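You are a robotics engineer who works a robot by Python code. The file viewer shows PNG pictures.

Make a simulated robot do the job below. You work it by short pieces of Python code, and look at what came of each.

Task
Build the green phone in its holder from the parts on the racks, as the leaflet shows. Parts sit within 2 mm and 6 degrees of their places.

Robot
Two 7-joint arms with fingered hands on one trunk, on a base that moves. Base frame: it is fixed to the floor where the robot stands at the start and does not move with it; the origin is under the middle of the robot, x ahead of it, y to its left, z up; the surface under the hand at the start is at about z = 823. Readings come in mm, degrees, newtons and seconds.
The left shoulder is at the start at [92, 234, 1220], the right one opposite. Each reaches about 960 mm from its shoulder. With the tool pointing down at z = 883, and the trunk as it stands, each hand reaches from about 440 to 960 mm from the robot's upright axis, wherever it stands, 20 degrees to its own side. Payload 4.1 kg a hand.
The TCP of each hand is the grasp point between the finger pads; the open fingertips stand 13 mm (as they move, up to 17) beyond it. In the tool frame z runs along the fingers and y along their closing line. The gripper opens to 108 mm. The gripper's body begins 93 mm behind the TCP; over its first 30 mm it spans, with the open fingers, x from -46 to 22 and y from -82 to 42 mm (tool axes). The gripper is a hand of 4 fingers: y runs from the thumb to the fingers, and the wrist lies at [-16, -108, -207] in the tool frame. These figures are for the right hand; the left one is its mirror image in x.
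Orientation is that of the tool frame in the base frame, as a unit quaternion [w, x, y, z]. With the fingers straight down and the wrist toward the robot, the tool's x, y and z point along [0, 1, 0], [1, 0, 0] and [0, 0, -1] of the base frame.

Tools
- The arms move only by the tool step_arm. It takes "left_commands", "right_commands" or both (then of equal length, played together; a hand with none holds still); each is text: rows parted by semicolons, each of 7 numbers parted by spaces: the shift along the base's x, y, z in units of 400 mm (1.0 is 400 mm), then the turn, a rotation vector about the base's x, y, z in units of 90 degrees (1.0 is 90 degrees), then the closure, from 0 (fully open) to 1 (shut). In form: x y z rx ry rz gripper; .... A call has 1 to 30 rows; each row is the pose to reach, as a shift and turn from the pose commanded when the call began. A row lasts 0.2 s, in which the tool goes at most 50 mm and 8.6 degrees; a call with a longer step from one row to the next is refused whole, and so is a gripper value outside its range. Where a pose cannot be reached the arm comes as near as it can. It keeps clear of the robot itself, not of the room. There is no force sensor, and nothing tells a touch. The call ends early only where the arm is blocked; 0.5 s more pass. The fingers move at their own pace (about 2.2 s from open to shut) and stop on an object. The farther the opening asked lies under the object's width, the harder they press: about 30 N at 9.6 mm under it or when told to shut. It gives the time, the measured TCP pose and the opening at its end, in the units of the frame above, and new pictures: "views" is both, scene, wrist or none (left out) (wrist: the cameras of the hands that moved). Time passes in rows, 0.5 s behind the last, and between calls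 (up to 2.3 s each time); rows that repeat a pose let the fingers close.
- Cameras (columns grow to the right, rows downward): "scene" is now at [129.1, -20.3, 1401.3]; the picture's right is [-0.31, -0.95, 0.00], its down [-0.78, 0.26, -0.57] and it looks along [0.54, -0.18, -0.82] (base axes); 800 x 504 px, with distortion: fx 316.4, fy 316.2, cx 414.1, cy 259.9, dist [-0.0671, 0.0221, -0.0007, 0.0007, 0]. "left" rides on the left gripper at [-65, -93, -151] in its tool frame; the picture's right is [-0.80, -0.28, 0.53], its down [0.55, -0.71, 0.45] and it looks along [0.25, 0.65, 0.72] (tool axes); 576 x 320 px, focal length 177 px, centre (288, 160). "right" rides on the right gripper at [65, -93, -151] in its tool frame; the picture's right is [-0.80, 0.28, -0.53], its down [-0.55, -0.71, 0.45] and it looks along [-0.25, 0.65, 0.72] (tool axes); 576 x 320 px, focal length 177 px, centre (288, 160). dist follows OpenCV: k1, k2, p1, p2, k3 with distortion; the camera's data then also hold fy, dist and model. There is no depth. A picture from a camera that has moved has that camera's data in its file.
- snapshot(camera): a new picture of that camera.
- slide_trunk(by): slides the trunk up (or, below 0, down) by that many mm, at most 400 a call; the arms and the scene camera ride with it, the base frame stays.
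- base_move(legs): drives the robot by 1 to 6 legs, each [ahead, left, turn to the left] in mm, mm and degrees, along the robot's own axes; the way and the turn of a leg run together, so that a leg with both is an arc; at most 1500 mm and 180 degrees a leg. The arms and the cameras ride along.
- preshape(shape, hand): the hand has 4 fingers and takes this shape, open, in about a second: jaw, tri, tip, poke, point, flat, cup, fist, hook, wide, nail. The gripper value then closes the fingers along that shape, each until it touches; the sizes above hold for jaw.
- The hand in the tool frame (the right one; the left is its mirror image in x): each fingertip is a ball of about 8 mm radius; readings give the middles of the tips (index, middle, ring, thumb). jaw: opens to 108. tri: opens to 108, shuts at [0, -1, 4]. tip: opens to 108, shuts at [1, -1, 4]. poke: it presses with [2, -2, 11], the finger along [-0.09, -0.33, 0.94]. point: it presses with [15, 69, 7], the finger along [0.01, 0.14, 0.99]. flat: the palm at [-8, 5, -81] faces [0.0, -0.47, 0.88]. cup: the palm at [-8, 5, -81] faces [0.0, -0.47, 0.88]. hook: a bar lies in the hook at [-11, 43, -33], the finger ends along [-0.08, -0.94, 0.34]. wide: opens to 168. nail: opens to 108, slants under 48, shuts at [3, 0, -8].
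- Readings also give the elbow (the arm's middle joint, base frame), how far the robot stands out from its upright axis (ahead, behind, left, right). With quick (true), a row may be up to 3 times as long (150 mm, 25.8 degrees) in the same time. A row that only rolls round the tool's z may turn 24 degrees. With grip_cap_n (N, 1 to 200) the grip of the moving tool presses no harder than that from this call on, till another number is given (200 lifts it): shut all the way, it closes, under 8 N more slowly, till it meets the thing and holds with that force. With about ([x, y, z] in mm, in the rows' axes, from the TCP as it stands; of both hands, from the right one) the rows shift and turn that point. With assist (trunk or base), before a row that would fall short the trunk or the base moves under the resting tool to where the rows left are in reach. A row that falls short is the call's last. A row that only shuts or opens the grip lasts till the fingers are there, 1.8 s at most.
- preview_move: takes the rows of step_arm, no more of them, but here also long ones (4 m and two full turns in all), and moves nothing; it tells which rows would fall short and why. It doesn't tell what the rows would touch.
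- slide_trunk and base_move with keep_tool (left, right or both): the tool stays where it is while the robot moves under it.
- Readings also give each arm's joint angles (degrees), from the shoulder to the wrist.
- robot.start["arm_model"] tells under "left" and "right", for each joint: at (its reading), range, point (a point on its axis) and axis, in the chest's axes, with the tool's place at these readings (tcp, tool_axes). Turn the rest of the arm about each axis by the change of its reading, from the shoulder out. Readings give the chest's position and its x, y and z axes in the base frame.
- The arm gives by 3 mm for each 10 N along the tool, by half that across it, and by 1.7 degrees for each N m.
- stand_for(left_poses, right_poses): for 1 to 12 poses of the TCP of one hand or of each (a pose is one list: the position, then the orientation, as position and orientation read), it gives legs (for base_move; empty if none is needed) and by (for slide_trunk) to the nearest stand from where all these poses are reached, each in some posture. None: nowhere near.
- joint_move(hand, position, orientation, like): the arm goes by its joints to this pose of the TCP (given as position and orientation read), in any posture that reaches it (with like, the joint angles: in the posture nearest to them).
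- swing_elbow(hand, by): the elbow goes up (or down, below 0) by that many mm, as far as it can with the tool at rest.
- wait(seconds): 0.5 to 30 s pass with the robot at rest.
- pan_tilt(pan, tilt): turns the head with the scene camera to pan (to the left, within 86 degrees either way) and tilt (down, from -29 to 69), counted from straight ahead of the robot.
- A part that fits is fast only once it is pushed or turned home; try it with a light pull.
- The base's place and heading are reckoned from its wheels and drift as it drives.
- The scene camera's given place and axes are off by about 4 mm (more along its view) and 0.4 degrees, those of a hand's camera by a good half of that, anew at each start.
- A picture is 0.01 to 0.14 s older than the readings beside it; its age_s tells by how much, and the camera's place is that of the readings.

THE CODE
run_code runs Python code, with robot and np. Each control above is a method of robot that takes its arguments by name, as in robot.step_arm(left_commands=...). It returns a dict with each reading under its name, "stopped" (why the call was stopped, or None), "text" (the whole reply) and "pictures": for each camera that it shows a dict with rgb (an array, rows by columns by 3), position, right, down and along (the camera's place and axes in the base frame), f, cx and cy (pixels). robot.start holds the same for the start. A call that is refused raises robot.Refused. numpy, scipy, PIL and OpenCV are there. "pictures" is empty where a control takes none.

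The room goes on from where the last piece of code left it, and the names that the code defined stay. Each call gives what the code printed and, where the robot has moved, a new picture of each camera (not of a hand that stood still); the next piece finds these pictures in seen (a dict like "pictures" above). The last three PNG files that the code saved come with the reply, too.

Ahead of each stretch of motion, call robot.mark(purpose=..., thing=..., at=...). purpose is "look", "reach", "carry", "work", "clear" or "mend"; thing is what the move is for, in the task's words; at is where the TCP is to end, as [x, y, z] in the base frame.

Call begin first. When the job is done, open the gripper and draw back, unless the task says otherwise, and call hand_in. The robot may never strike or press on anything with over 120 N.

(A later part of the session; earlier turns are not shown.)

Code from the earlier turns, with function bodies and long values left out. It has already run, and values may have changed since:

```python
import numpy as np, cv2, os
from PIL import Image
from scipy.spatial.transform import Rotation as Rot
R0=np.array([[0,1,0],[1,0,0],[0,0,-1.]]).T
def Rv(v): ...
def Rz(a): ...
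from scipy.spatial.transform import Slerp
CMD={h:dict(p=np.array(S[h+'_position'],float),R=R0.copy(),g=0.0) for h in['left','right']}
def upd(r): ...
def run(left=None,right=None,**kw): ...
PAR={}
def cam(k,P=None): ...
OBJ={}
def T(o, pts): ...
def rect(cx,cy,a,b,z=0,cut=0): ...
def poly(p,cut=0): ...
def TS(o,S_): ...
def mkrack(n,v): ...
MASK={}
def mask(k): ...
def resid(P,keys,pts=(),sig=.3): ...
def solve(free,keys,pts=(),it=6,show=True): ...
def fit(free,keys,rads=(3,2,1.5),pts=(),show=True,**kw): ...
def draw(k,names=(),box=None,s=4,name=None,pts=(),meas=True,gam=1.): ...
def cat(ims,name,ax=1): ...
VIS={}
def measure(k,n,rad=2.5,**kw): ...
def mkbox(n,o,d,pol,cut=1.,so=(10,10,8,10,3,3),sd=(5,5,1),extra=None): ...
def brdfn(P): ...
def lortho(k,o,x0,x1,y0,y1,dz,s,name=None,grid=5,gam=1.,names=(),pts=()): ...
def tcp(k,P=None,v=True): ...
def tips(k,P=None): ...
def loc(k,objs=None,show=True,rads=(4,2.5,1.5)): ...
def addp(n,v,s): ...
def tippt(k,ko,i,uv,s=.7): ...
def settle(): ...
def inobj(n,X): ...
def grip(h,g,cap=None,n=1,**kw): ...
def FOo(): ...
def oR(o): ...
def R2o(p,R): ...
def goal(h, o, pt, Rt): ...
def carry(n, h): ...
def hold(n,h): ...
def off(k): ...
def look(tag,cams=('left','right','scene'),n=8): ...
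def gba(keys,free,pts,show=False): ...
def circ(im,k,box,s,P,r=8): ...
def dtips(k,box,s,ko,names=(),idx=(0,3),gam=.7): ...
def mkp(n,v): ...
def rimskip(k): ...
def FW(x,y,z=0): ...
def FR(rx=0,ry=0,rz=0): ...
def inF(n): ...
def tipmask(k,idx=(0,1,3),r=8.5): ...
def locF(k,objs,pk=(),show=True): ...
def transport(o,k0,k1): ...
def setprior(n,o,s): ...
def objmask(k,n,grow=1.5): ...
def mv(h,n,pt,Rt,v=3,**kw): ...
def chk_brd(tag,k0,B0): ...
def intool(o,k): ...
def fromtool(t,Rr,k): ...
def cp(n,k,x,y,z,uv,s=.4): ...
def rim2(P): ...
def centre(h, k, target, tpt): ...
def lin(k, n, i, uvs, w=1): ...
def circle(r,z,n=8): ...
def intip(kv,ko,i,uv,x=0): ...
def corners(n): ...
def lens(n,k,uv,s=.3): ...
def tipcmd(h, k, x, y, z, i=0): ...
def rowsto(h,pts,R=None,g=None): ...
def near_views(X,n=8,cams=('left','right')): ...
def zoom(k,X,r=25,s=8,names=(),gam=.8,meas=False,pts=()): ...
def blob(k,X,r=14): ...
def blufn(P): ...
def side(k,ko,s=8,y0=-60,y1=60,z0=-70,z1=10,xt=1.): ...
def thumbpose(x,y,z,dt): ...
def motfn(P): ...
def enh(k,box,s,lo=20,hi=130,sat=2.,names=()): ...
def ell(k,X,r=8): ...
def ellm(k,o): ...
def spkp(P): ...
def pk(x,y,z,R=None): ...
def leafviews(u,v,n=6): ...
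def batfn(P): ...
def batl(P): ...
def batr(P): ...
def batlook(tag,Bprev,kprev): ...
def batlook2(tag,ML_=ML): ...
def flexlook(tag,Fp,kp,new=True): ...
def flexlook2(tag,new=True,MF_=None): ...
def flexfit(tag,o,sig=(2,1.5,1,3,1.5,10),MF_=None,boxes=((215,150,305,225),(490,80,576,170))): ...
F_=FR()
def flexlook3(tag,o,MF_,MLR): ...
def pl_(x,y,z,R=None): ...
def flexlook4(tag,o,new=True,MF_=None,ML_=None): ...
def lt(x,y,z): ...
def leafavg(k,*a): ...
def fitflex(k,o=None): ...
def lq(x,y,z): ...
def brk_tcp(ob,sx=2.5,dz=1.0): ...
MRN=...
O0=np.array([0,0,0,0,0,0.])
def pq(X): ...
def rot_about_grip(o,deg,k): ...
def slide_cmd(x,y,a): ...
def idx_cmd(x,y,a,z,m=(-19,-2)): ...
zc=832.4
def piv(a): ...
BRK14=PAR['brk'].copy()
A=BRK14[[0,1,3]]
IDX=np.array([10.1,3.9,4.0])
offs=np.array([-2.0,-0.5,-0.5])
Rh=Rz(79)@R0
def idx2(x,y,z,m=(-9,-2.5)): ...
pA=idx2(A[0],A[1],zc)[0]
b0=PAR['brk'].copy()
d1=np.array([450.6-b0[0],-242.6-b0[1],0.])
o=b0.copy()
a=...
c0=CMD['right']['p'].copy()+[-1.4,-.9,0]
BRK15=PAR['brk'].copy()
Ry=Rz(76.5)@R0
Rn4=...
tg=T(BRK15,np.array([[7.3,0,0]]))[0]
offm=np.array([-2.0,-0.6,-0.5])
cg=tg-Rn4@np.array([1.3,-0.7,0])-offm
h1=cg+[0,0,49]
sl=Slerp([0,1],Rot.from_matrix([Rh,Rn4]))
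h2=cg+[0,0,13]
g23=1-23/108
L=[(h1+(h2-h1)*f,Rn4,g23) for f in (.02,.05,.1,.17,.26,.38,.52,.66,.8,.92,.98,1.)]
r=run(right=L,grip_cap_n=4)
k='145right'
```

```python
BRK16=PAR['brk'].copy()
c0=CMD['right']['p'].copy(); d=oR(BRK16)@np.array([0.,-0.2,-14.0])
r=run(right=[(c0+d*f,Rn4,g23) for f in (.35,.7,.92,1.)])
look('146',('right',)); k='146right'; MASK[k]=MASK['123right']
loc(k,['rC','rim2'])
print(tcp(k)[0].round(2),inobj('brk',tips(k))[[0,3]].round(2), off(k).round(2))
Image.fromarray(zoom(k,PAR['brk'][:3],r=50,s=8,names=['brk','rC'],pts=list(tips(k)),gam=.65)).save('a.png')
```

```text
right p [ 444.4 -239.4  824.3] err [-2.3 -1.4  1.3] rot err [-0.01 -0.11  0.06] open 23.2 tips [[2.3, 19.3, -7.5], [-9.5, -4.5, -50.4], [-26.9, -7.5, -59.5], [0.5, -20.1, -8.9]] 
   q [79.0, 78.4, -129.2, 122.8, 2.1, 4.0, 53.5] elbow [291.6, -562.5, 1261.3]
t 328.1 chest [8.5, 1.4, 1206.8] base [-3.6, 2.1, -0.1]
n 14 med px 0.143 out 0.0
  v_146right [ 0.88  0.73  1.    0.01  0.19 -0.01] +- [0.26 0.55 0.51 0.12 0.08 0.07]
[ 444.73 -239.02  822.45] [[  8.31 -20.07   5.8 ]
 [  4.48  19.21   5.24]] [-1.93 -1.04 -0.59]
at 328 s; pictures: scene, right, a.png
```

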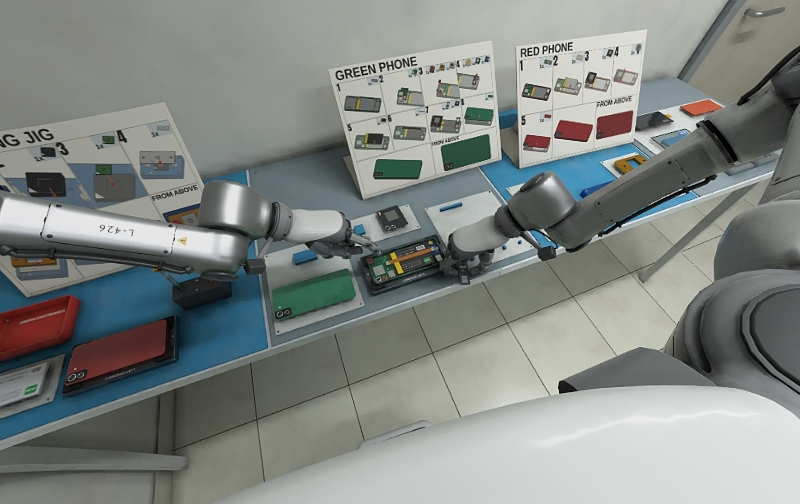

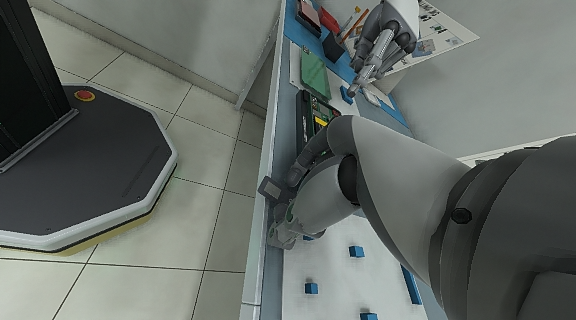

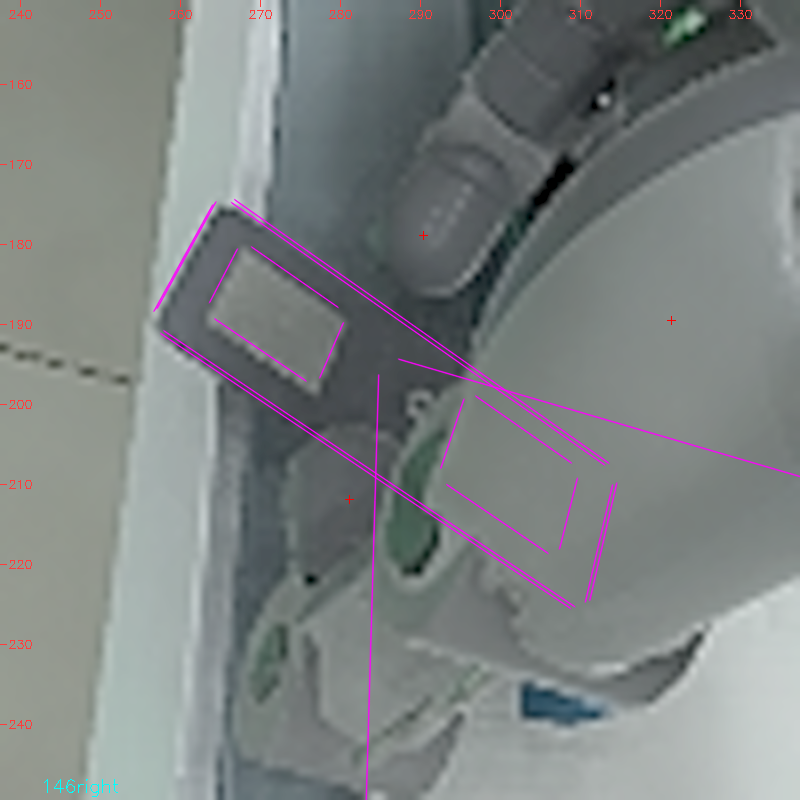

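```python
c0=CMD['right']['p'].copy()
r=run(right=[(c0+[0,0,.8],Rn4,g23),(c0+[0,0,.8],Rn4,1.)],grip_cap_n=4)
look('147',('right',)); k='147right'; MASK[k]=MRN
cam(k); PAR['v_'+k]=(PAR['v_145right']+PAR['v_146right'])/2
loc(k,['rC','rim2'])
PAR['brk']=BRK16.copy()
print(tcp(k)[0].round(2),inobj('brk',tips(k))[[0,3]].round(2), off(k).round(2))
a=zoom(k,PAR['brk'][:3],r=50,s=8,names=['brk','rC'],pts=list(tips(k)),gam=.65)
setprior('brk',BRK16,[2,2,1.,4,4,5]); fit(['brk'],[(k,'brk')],rads=(3,2,1.5)); print((PAR['brk']-BRK16).round(2),inobj('brk',tips(k))[[0,3]].round(2))
cat([a,zoom(k,PAR['brk'][:3],r=50,s=8,names=['brk'],meas=True,gam=.65)],'a.png');
```

```text
right p [ 443.4 -237.4  825.6] err [-3.3  0.6  1.8] rot err [-0.01 -0.11  0.06] open 10.3 tips [[2.0, 14.1, -6.3], [-9.5, -4.5, -50.4], [-26.9, -7.5, -59.5], [1.0, -16.6, -8.8]] 
   q [79.2, 78.5, -129.4, 122.9, 2.1, 4.0, 53.6] elbow [289.8, -565.2, 1262.0]
t 329.0 chest [8.2, 1.5, 1206.8] base [-3.6, 2.1, -0.1]
n 14 med px 0.118 out 0.0
  v_147right [-0.18  0.39  0.54  0.01  0.14 -0.1 ] +- [0.26 0.55 0.51 0.12 0.08 0.08]
[ 444.48 -237.87  823.85] [[  8.3  -15.97   5.79]
 [  5.7   14.73   6.67]] [-2.18  0.12  0.02]
n 12 med px 0.101 out 0.0
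  brk [ 449.37 -241.27  825.17  165.06   -1.1     3.61] +- [0.5  0.74 0.88 1.8  1.59 3.12]
[ 0.16  0.43  0.07  1.4  -1.09  3.61] [[  7.59 -15.82   5.91]
 [  5.67  14.91   7.25]]
at 329 s; pictures: scene, right, a.png
```

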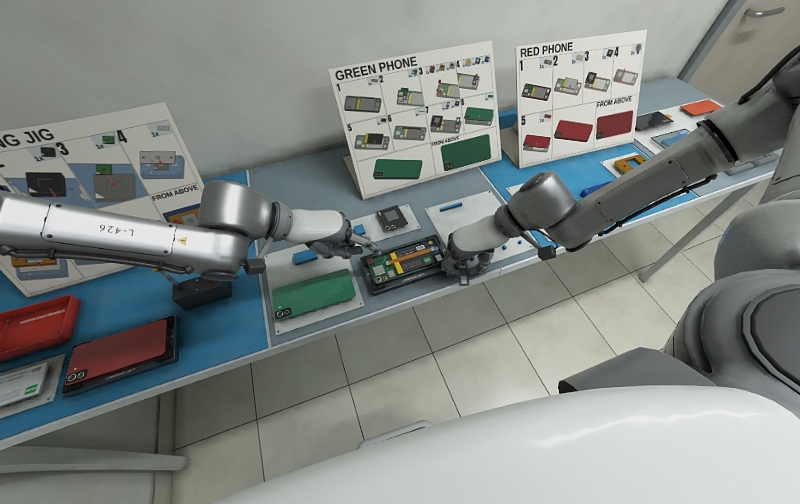

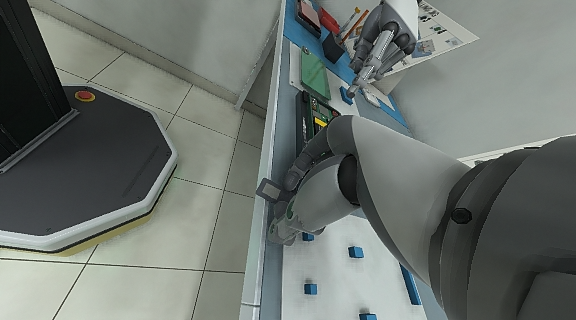

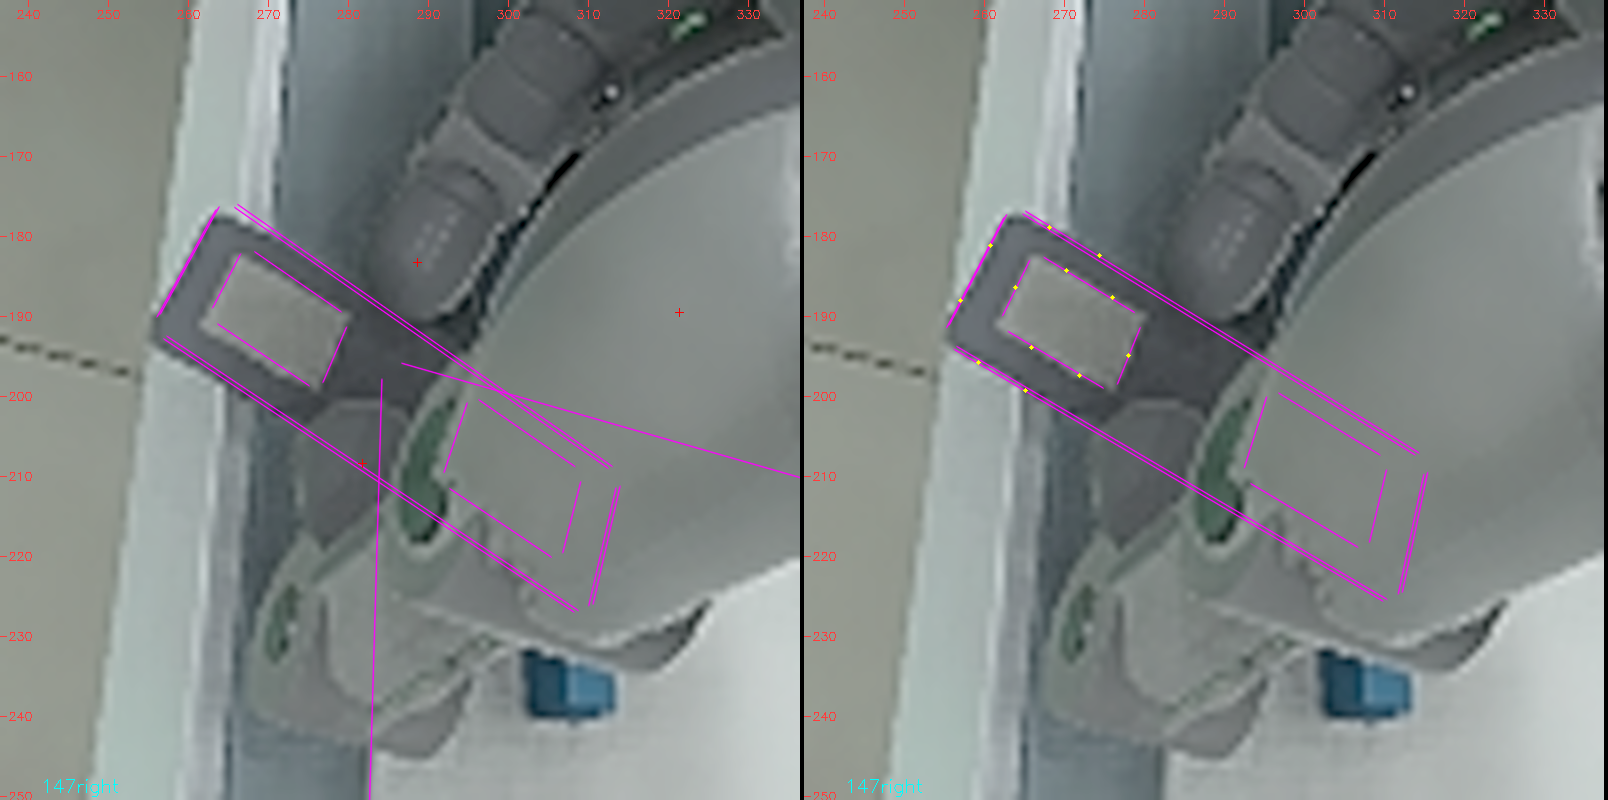

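```python
o=PAR['brk'].copy(); BRK17=o.copy()
g0=T(o,np.array([[6.6,0,0]]))[0]; o2=o.copy(); o2[5]=-1.5; o2[4]=0; o2[:3]=g0-oR(o2)@np.array([6.6,0,0]); BRK17b=o2.copy()
pc,Rc=goal('right',o2,FW(0,-68.0,12),FR()@Rz(180))
robot.mark(purpose='carry',thing='bracket',at=(pc+[-2,-.5,-.5]).tolist())
c0=CMD['right']['p'].copy(); sl=Slerp([0,1],Rot.from_matrix([Rn4,Rc])); dz=(pc-c0)[2]; print(pc-c0)
L=[(c0+(pc-c0)*[f,f,0]+[0,0,h],sl(g).as_matrix(),1.) for f,h,g in ((0,5,0),(0,15,.03),(.03,26,.12),(.17,32,.3),(.42,33,.52),(.7,32,.76),(.91,29.5,.93),(.99,dz+1.5,1),(1,dz,1))]
r=run(right=L)
look('148'); k='148right'; MASK[k]=MRN
PAR['brk']=transport(BRK17b,'147right',k)
draw(k,['brk','rim2'],(200,100,360,260),5,name='a.png',meas=False,gam=.7);
MASK['148left']=MASK['109left']
draw('148left',['brk','rim2'],(250,80,350,170),9,name='b.png',meas=False,gam=.8);
```

```text
[58.25405079 43.01756087 25.02373599]
right p [ 504.6 -196.2  849.6] err [-0.3 -1.2  0.7] rot err [ 0.06  0.24 -0.23] open 12.6 tips [[2.0, 13.0, -8.8], [-9.0, -3.9, -59.3], [-26.8, -6.1, -66.8], [0.7, -14.1, -8.5]] 
   q [92.8, 65.2, -136.6, 110.6, 1.6, 20.8, 53.5] elbow [362.6, -490.6, 1299.6]
t 331.3 chest [8.8, 1.6, 1206.7] base [-3.6, 2.1, -0.1]
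at 331 s; pictures: scene, right, a.png, b.png
```

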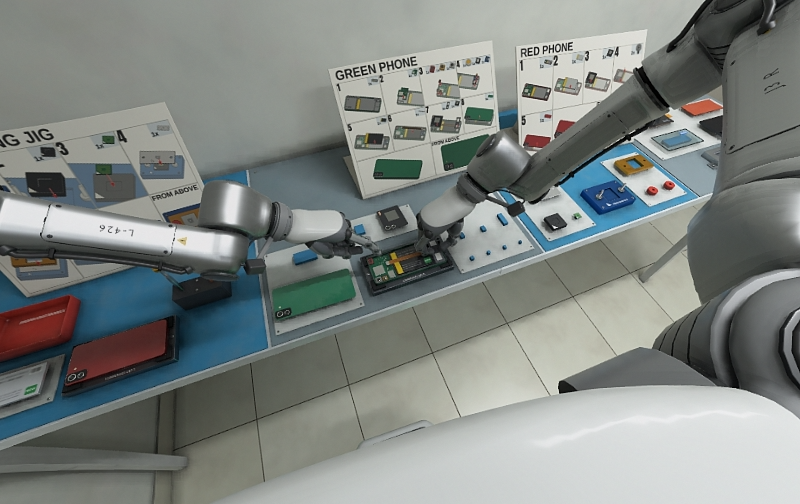

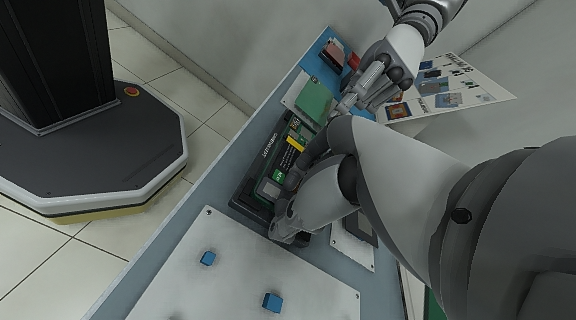

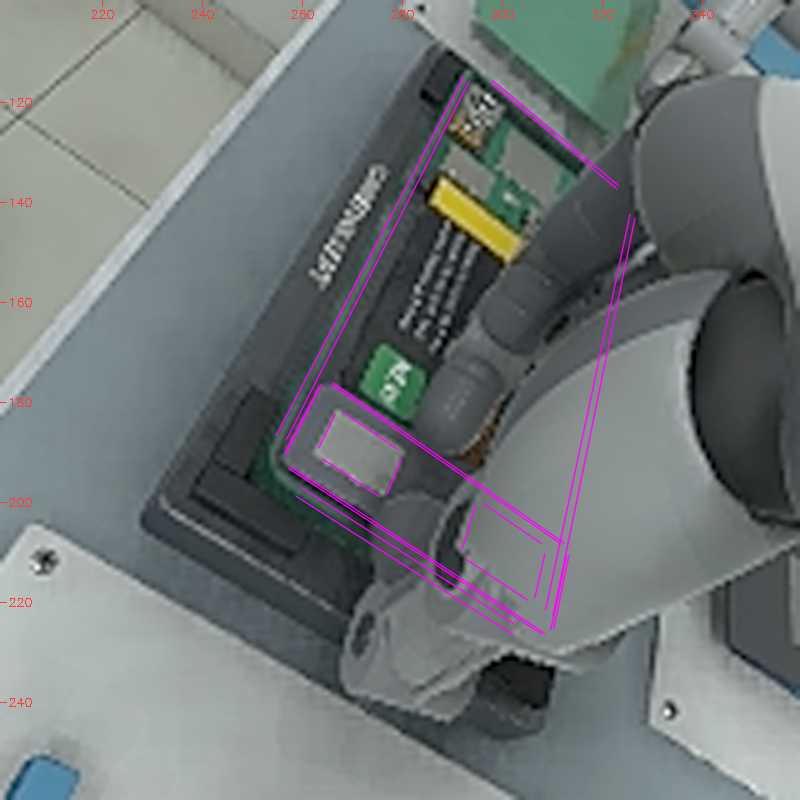

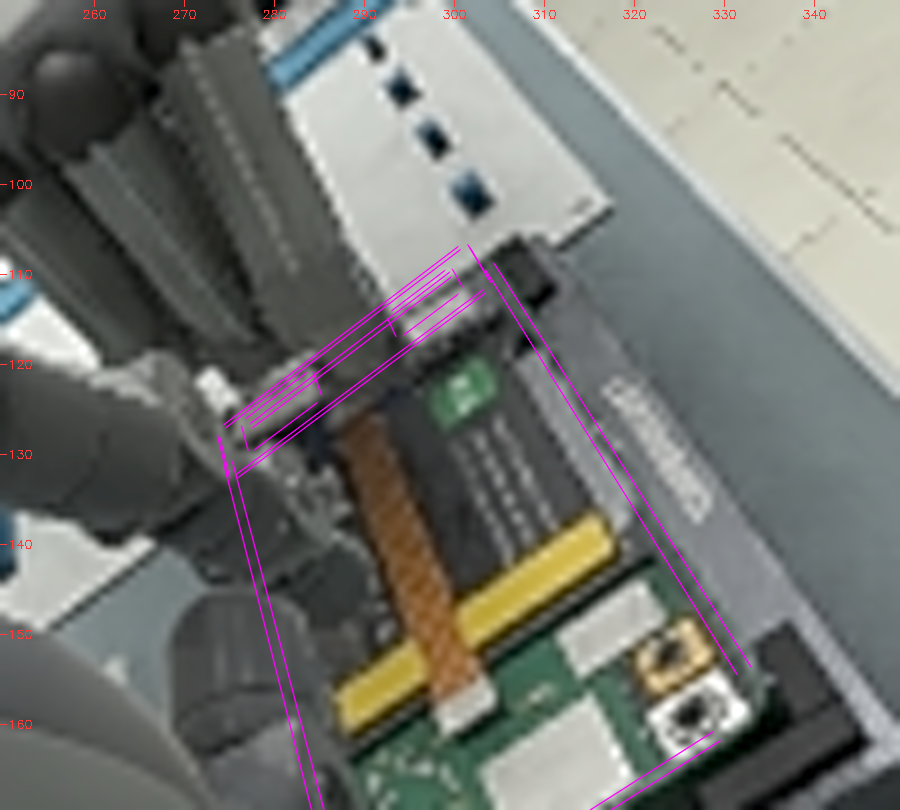

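```python
k='148right'
MRN2=[[(281,183),(286,168),(305,138),(330,112),(365,112),(470,163),(576,138),(576,320),(425,320),(420,280),(362,214),(328,234),(300,236),(291,246),(266,241),(266,222),(273,203),(281,197),(290,199),(293,192),(286,191)]]
o=PAR['brk'].copy()
MASK[k]=MRN2+objmask(k,'brk',2.5)
locF(k,['rim2','rC','batl'])
MASK['148left']=MASK['109left']+objmask('148left','brk',2.5)+[[(230,60),(290,60),(294,120),(270,130),(230,110)]]
locF('148left',['rim2','batl','back','rA'])
MASK[k]=MRN2
o=transport(BRK17b,'147right',k)
setprior('brk',o,[1.5,1.5,1.,3,3,4]); fit(['brk'],[(k,'brk')],rads=(2.5,1.5,1.2))
print(inF('brk'), inobj('brk',tips(k))[[0,3]].round(2), inobj('frm',tips(k))[[0,3]].round(2), off(k).round(2))
print(inobj('frm',T(PAR['brk'],np.array([[34.5,11,0],[34.5,-11,0],[-34.5,11,0],[-34.5,-11,0]]))).round(1))
cat([zoom(k,PAR['brk'][:3],r=45,s=9,names=['brk','rim2'],meas=True,gam=.65),zoom('148left',PAR['brk'][:3],r=25,s=16,names=['brk','rim2'],gam=.65)],'a.png');
print(PAR['rim2'],PAR.get('rimd'))
```

```text
n 54 med px 0.074 out 0.0
  v_148right [0.15 0.44 0.27 0.07 0.02 0.11] +- [0.35 0.27 0.3  0.09 0.09 0.05]
n 104 med px 0.109 out 0.0
  v_148left [-1.    0.79  0.08 -0.08  0.    0.09] +- [0.25 0.26 0.23 0.07 0.06 0.05]
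n 10 med px 0.418 out 0.0
  brk [ 507.94 -196.94  850.   -174.21   -3.38    1.37] +- [0.4  0.83 0.87 1.8  1.99 3.06]
[  -0.52  -68.37   12.25 -177.55   -3.38    1.37] [[  6.25 -14.76   6.76]
 [  5.5   12.36   6.74]] [[ -7.55 -54.32  19.72]
 [ -5.62 -81.33  18.11]] [-1.6  -0.68 -0.77]
[[-34.5 -80.8  10.8]
 [-35.5 -58.8  12.1]
 [ 34.4 -77.9  12.4]
 [ 33.5 -56.   13.7]]
[ 73.81927396 162.95237148   2.2358784    6.96661516] [ 71.67731182 160.41624396]
at 331 s; pictures: a.png
```

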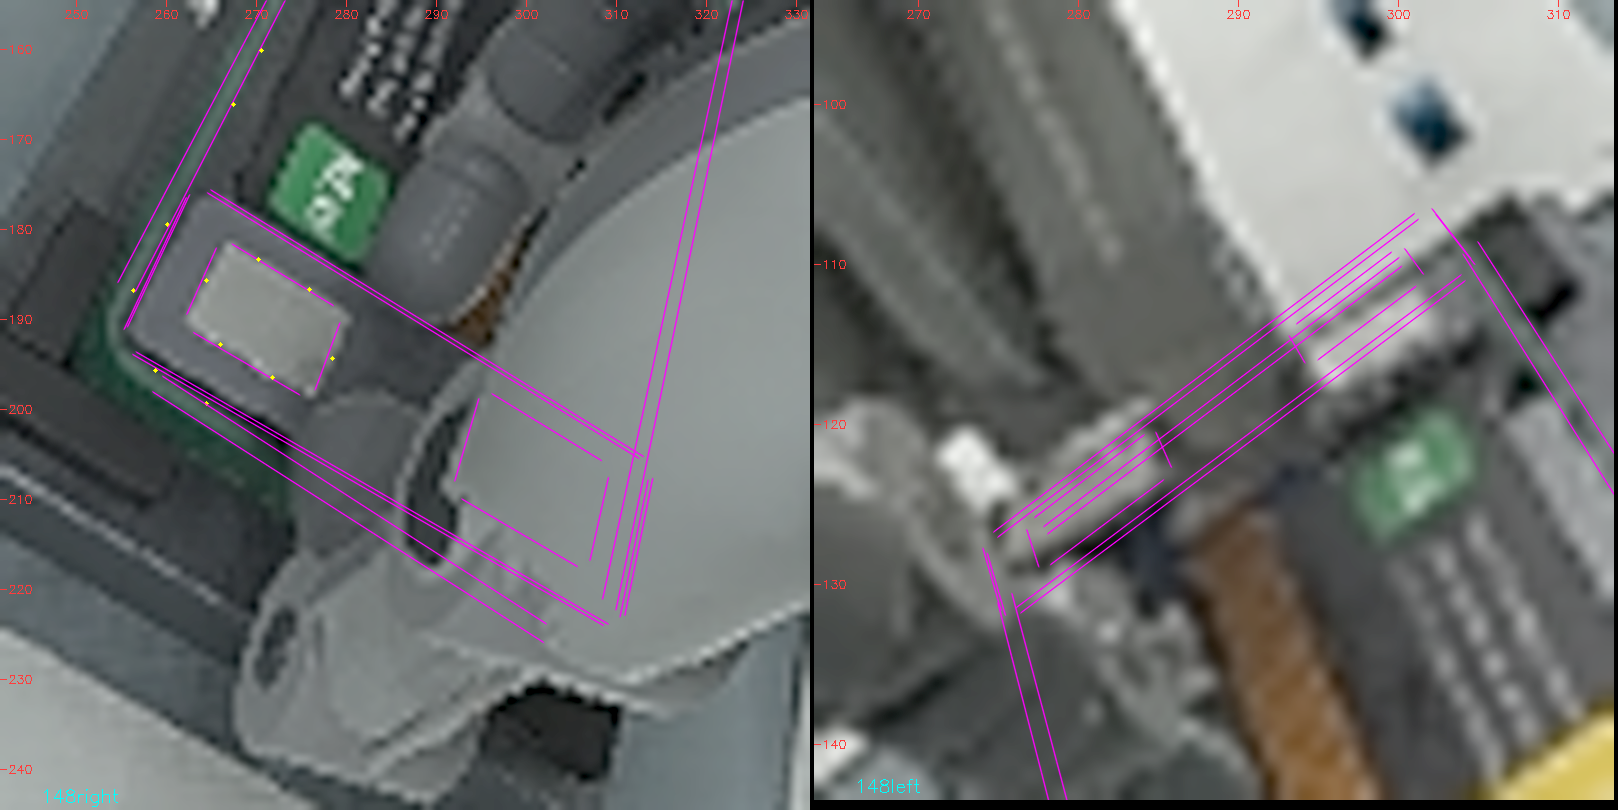

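```python
segs=OBJ['brk'][0](PAR); print(len(segs),OBJ['brk'][1])
OBJ['brkl']=(lambda P:OBJ['brk'][0](P)[8:],OBJ['brk'][1][8:]); VIS['brkl']=[0]*8
MASK['148left']=MASK['109left']+[[(283,112),(291,108),(294,118),(296,124),(287,127)]]
o1=o.copy(); o1[5]=4.; o1[2]+=.5
setprior('brk',o1,[1.5,1.5,1.2,3,3,5]); fit(['brk'],[(k,'brkl'),('148left','brkl')],rads=(2.2,1.5,1.2))
print(inF('brk'), inobj('brk',tips(k))[[0,3]].round(2))
print(inobj('frm',T(PAR['brk'],np.array([[34.5,11,0],[34.5,-11,0],[-34.5,11,0],[-34.5,-11,0]]))).round(1))
cat([zoom(k,PAR['brk'][:3],r=45,s=9,names=['brk','brkl'],meas=False,gam=.65),zoom('148left',PAR['brk'][:3],r=25,s=16,names=['brkl'],meas=True,gam=.65)],'a.png');
cam('148scene'); Image.fromarray(zoom('148scene',PAR['brk'][:3],r=25,s=16,names=['brk','rim2'],gam=.6)).save('b.png')
```

```text
16 [('L', -1), ('L', -1), ('L', -1), ('L', -1), ('L', -1), ('L', -1), ('L', -1), ('L', -1), ('L', 1), ('L', 1), ('L', 1), ('L', 1), ('L', 1), ('L', 1), ('L', 1), ('L', 1)]
n 9 med px 0.084 out 0.0
  brk [ 509.41 -195.95  848.94 -178.76   -2.41    8.08] +- [0.25 0.74 0.87 2.01 1.88 2.51]
[  1.   -67.47  11.18 177.89  -2.41   8.08] [[  7.78 -13.2    9.17]
 [  5.03  13.78   8.3 ]]
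[[-33.5 -77.1   5.9]
 [-32.8 -55.1   6.8]
 [ 34.8 -79.8  15.6]
 [ 35.5 -57.8  16.5]]
at 331 s; pictures: a.png, b.png
```

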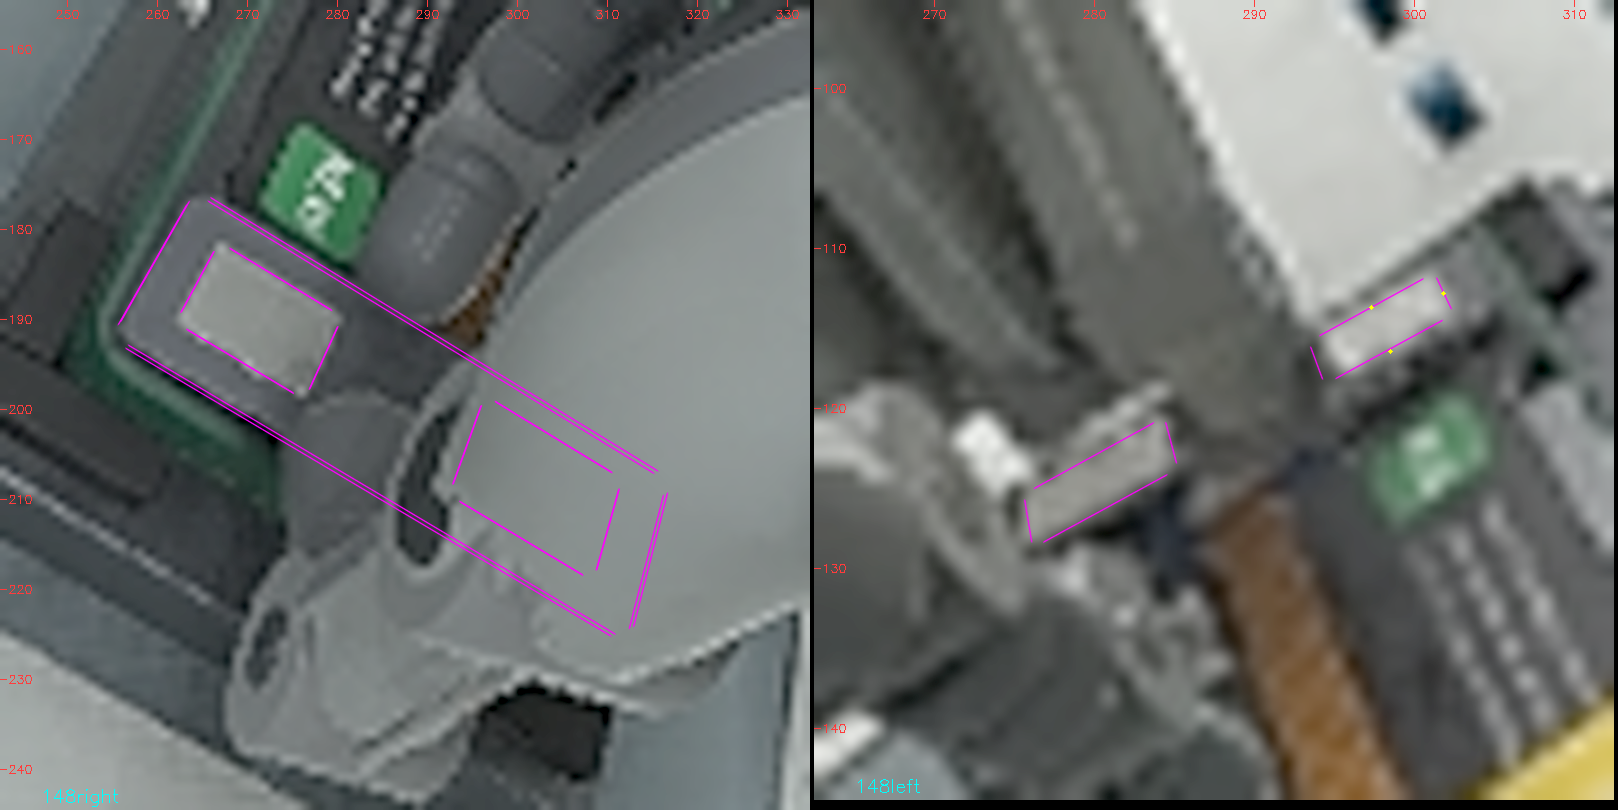

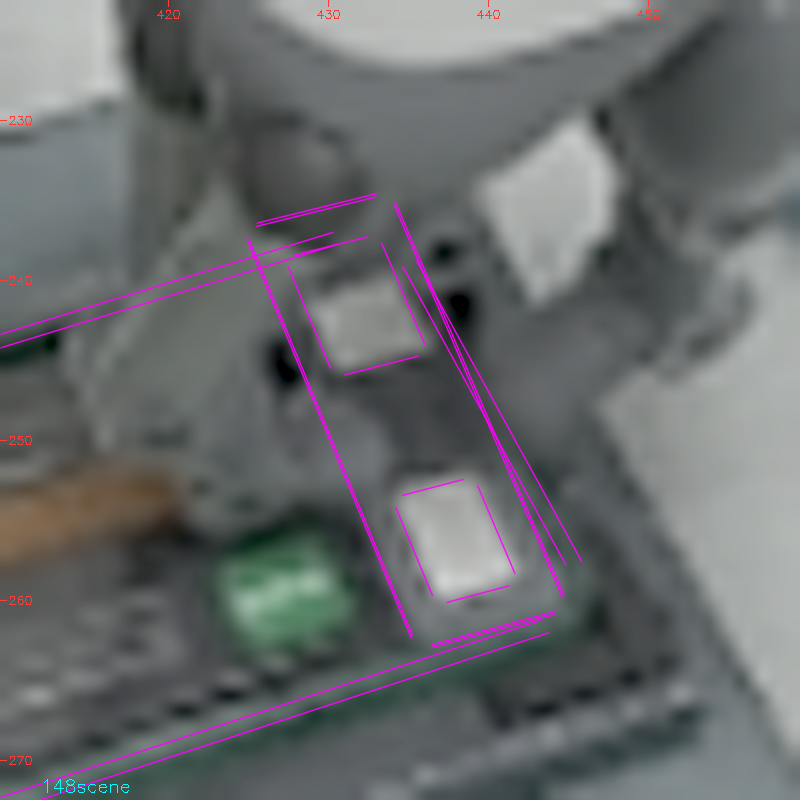

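```python
BRK18=PAR['brk'].copy()
c0=CMD['right']['p'].copy(); R0c=CMD['right']['R'].copy()
dR=Rz(1.2)@Rv(F_@np.array([0,2.5,0]))
print((dR@oR(BRK18)@np.array([-34.5,0,0]))[2],(oR(BRK18)@np.array([-34.5,0,0]))[2])
c1=c0+F_@np.array([-1.2,-0.1,-1.6]); g21=1-21/108
robot.mark(purpose='carry',thing='bracket',at=(c1+[-1.6,-.7,-.7]).tolist())
r=run(right=[(c0+(c1-c0)*[.5,.5,.7],dR@R0c,1.),(c1,dR@R0c,1.),(c1,dR@R0c,1.)])
robot.mark(purpose='clear',thing='bracket',at=(c1+[-1.6,-.7,-.7]).tolist())
r=grip('right',g21)
look('149'); k='149right'
PAR['brk']=R2o(FW(0,-68.0,7),FR()@Rz(180))
MASK[k]=MRN2+objmask(k,'brk',2.5); locF(k,['rim2','rC','batl'])
PAR['v_149left']=PAR['v_148left'].copy() if cam('149left') else 0
print(inobj('frm',tips(k))[[0,3]].round(2))
cat([zoom(k,PAR['brk'][:3],r=45,s=9,names=['brk'],gam=.65),zoom('149left',PAR['brk'][:3],r=25,s=16,names=['brkl'],gam=.65)],'a.png');
```

```text
3.3541287867964877 4.847503283753667
right p [ 501.9 -195.7  847.2] err [-1.8 -0.6 -0.1] rot err [-0.22 -0.02  0.01] open 12.6 tips [[2.5, 14.2, -8.5], [-9.0, -3.9, -59.3], [-26.8, -6.1, -66.8], [0.7, -14.1, -8.5]] 
   q [92.7, 63.9, -136.6, 108.0, -1.2, 24.6, 57.1] elbow [371.7, -485.9, 1295.1]
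t 331.9 chest [8.8, 1.3, 1207.0] base [-3.6, 2.1, -0.1]
right p [ 501.8 -195.5  846.8] err [-1.9 -0.4 -0.5] rot err [-0.22 -0.02  0.01] open 22.0 tips [[2.0, 19.0, -8.6], [-9.1, -3.9, -50.7], [-27.9, -7.1, -59.9], [0.2, -19.1, -9.2]] 
   q [92.7, 64.0, -136.6, 108.0, -1.2, 24.6, 57.0] elbow [367.9, -487.3, 1296.1]
t 333.0 chest [9.0, 1.6, 1206.9] base [-3.6, 2.1, -0.1]
n 50 med px 0.026 out 0.0
  v_149right [-0.27 -0.31  0.34 -0.07  0.07 -0.03] +- [0.36 0.28 0.33 0.09 0.09 0.05]
[[ -9.52 -48.94  18.16]
 [ -5.91 -86.9   16.85]]
at 333 s; pictures: scene, right, a.png
```

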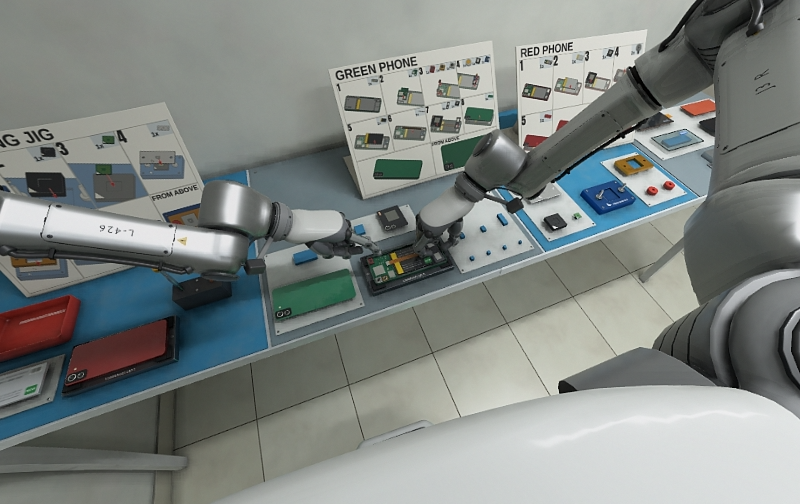

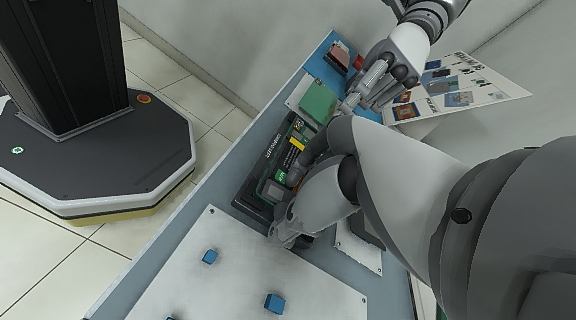

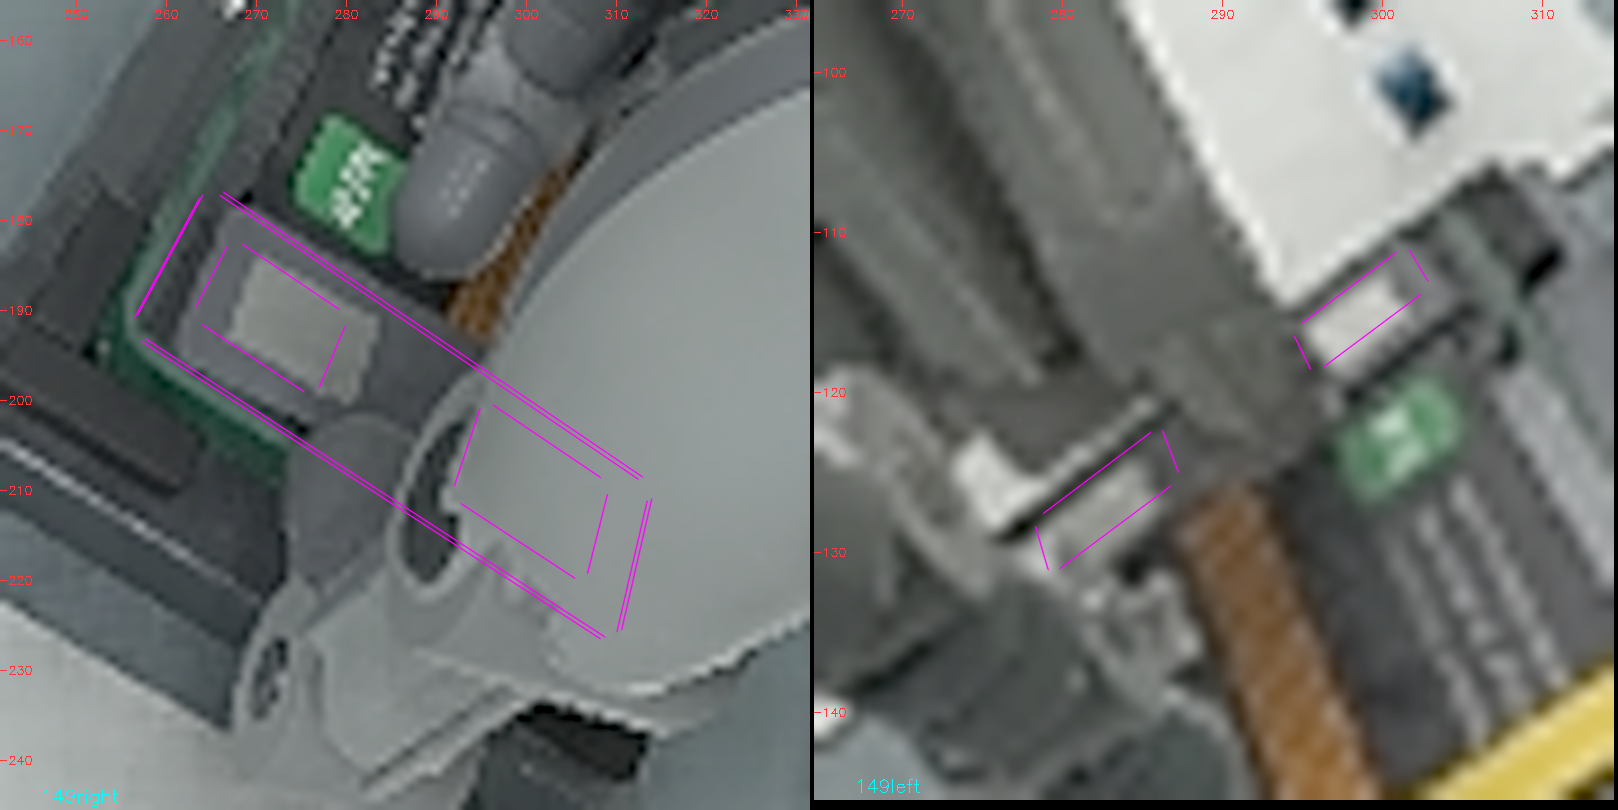

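```python
MASK[k]=[[(284,180),(288,165),(305,138),(330,112),(365,112),(470,163),(576,138),(576,320),(425,320),(420,280),(362,214),(328,236),(300,240),(291,248),(266,243),(266,226),(273,207),(281,200),(290,201),(295,192),(294,187),(287,187)]]
MASK['149left']=MASK['109left']+objmask('149left','brk',3.5)+[[(230,60),(290,60),(294,120),(270,130),(230,110)]]
locF('149left',['rim2','batl','back','rA'])
MASK['149left']=[[(283,110),(291,108),(294,118),(296,124),(288,126)],[(0,90),(150,140),(215,108),(250,110),(272,122),(279,133),(288,135),(295,150),(280,182),(283,205),(245,258),(130,320),(0,320)]]
o1=R2o(FW(4.5,-67.8,7),FR()@Rz(180)@Rv([0,2,0]))
setprior('brk',o1,[2,1.5,1.2,3,3,3]); fit(['brk'],[(k,'brkl'),('149left','brkl')],rads=(2.2,1.5,1.2))
print(inF('brk'))
print(inobj('frm',T(PAR['brk'],np.array([[34.5,11,0],[34.5,-11,0],[-34.5,11,0],[-34.5,-11,0]]))).round(1))
cat([zoom(k,PAR['brk'][:3],r=45,s=9,names=['brk','brkl'],meas=True,gam=.65),zoom('149left',PAR['brk'][:3],r=25,s=16,names=['brk','brkl'],meas=True,gam=.65)],'a.png');
cam('149scene'); cat([zoom('149scene',PAR['brk'][:3],r=25,s=16,names=['brk'],gam=.6),enh(k,(245,165,300,215),16,lo=20,hi=130,sat=1.5)],'b.png');
```

```text
n 104 med px 0.13 out 0.0
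  v_149left [-0.98  0.86  0.11 -0.06  0.02  0.09] +- [0.25 0.26 0.23 0.07 0.06 0.05]
n 8 med px 0.05 out 0.0
  brk [ 512.75 -194.34  844.36 -175.39   -1.19    0.82] +- [0.35 0.71 0.69 1.95 2.04 1.98]
[   4.43  -66.05    6.6  -178.73   -1.19    0.82]
[[-29.8 -77.8   5.9]
 [-30.3 -55.8   6.3]
 [ 39.2 -76.3   6.9]
 [ 38.7 -54.3   7.3]]
at 333 s; pictures: a.png, b.png
```

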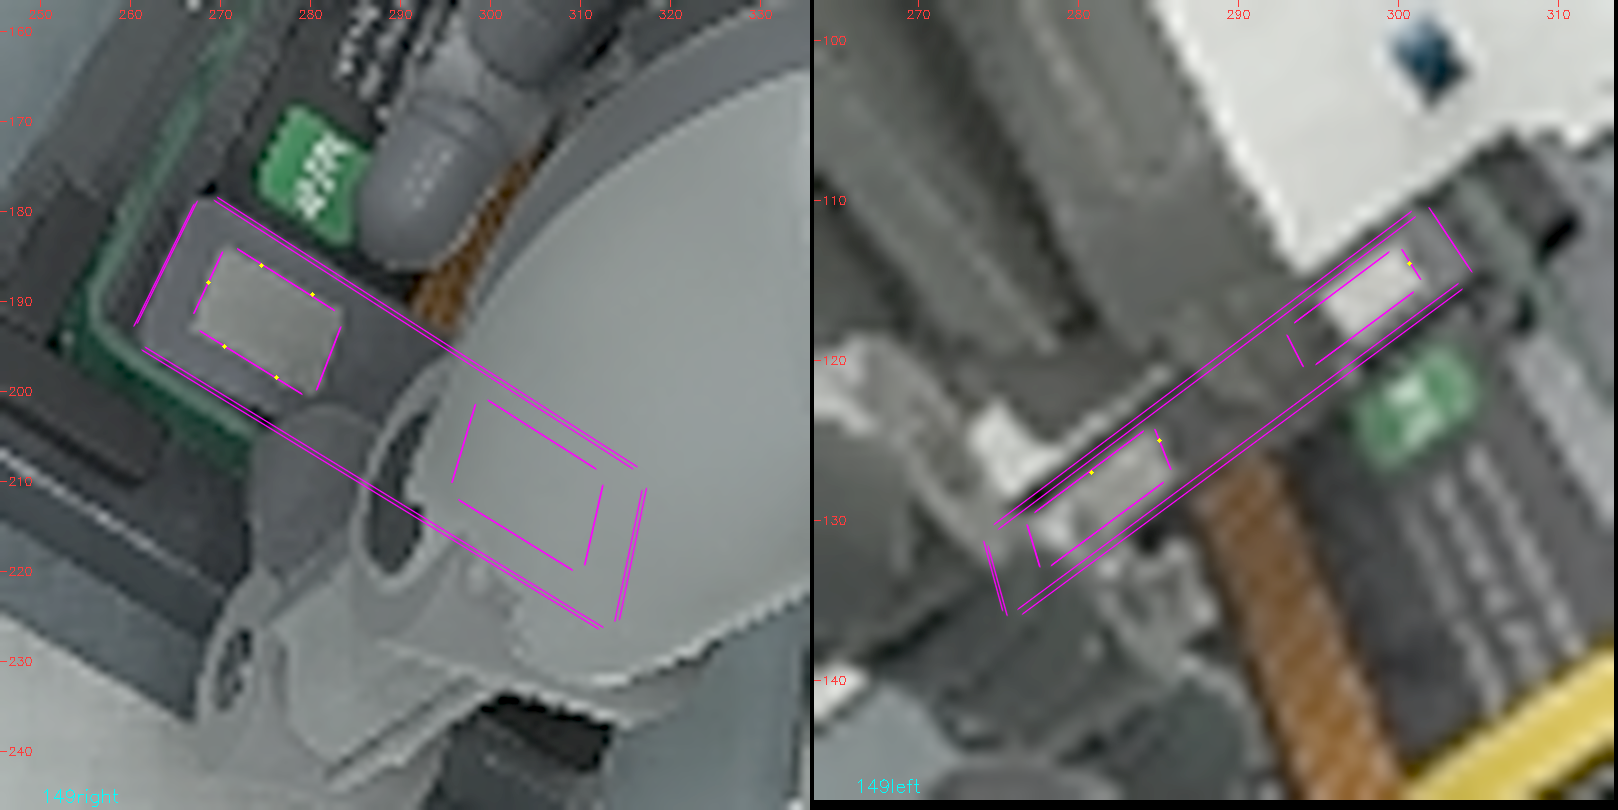

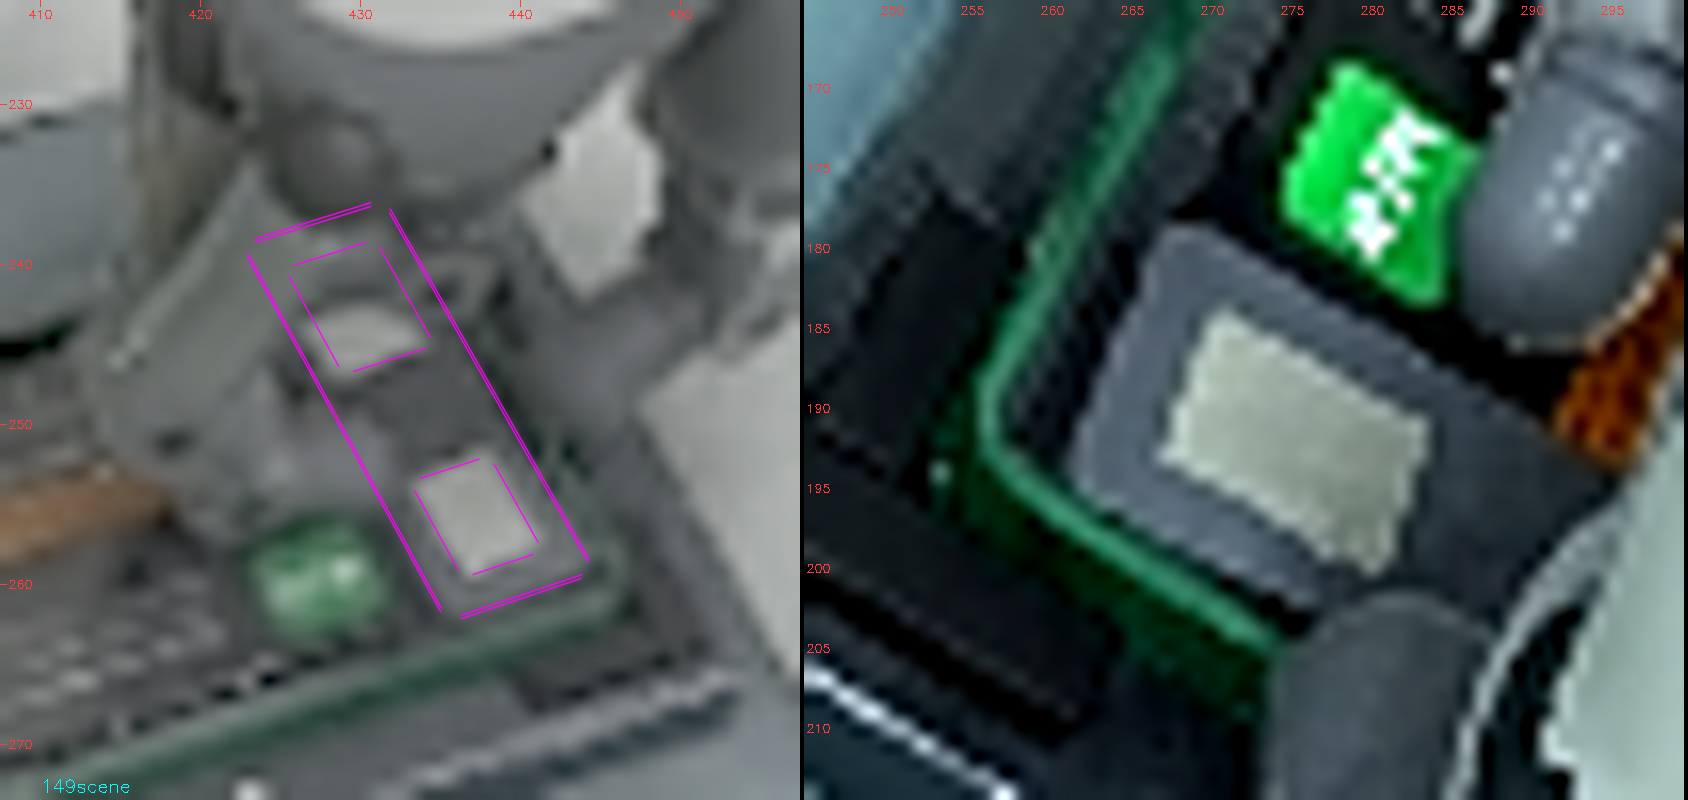

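```python
BRK19=PAR['brk'].copy()
Rq=FR()@Rz(90)@R0; TIPK=np.array([3.0,-1.5,3.0]); offq=np.array([-2.0,-0.6,-0.6])
def pq(x,y,z): return FW(x,y,z)-Rq@TIPK-offq
robot.mark(purpose='mend',thing='bracket (far end on the rim)',at=(pq(36,-66.5,16)+offq).tolist())
c0=CMD['right']['p'].copy(); h1=pq(36,-65.5,42); sl=Slerp([0,1],Rot.from_matrix([CMD['right']['R'],Rq]))
L=[(c0+(h1-c0)*[f,f,g],sl(g).as_matrix(),g21) for f,g in ((0,.15),(.25,.5),(.7,.85),(1,1))]
r=run(right=L)
r=robot.preshape(shape='poke',hand='right'); upd(r); CMD['right']['g']=0.
h2=pq(40.5,-65.3,22)
r=run(right=rowsto('right',[h1+(h2-h1)*f for f in (.25,.65,.92,1.)]),grip_cap_n=25)
look('150'); k='150right'
MPK=[[(270,196),(276,186),(298,152),(330,112),(365,112),(470,163),(576,138),(576,320),(425,320),(420,280),(362,214),(328,250),(320,258),(284,249),(282,222),(272,210)]]
MASK[k]=MPK+objmask(k,'brk',2.5); locF(k,['rim2','rC','batl','top'])
MASK[k]=MPK
setprior('brk',BRK19,[1,1,1,2,2,2]); fit(['brk'],[(k,'brkl'),('149right','brkl'),('149left','brkl')],rads=(2.2,1.5,1.2))
print(inF('brk'), inobj('frm',tips(k))[0].round(2), off(k).round(2))
print(inobj('frm',T(PAR['brk'],np.array([[34.5,11,0],[34.5,-11,0],[-34.5,11,0],[-34.5,-11,0]]))).round(1))
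cam('150scene')
cat([zoom(k,PAR['brk'][:3],r=45,s=9,names=['brk','brkl'],meas=True,gam=.65,pts=[tips(k)[0]]),zoom('150scene',PAR['brk'][:3],r=25,s=16,names=['brk'],gam=.6,pts=[tips(k)[0]])],'a.png');
```

```text
right p [ 546.8 -190.   883.4] err [-2.3 -0.3  0. ] rot err [0.1  0.35 0.09] open 21.5 tips [[2.0, 19.0, -8.6], [-9.1, -3.9, -50.7], [-27.9, -7.1, -59.9], [0.2, -19.1, -9.2]] 
   q [95.6, 63.3, -132.0, 102.0, -11.2, 29.1, 73.1] elbow [374.9, -476.9, 1308.7]
t 334.3 chest [9.2, 1.8, 1202.7] base [-3.6, 2.1, -0.1]
right p [ 551.4 -190.7  864. ] err [-2.2 -1.5  0.6] rot err [0.11 0.23 0.09] open 0.1 tips [[2.3, 0.0, 2.6], [-10.4, -3.7, -50.9], [-26.9, -8.2, -59.8], [6.6, -4.1, -44.6]] 
   q [92.7, 61.9, -130.9, 99.8, -10.6, 28.7, 71.5] elbow [381.9, -477.5, 1290.5]
t 337.0 chest [9.1, 1.8, 1202.7] base [-3.6, 2.1, -0.1]
n 95 med px 0.12 out 0.0
  v_150right [ 0.19 -0.03  0.99  0.08  0.02 -0.02] +- [0.35 0.25 0.19 0.07 0.09 0.04]
n 19 med px 0.063 out 0.0
  brk [ 512.61 -193.47  844.82 -172.54   -1.09    1.76] +- [0.15 0.37 0.63 0.68 1.33 1.16]
[   4.34  -65.18    7.07 -175.89   -1.09    1.76] [ 41.47 -64.1   21.67] [-1.7  -0.89 -1.34]
[[-29.3 -78.6   5.8]
 [-30.8 -56.7   6.2]
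 [ 39.5 -73.7   7.9]
 [ 37.9 -51.7   8.3]]
at 337 s; pictures: scene, right, a.png
```

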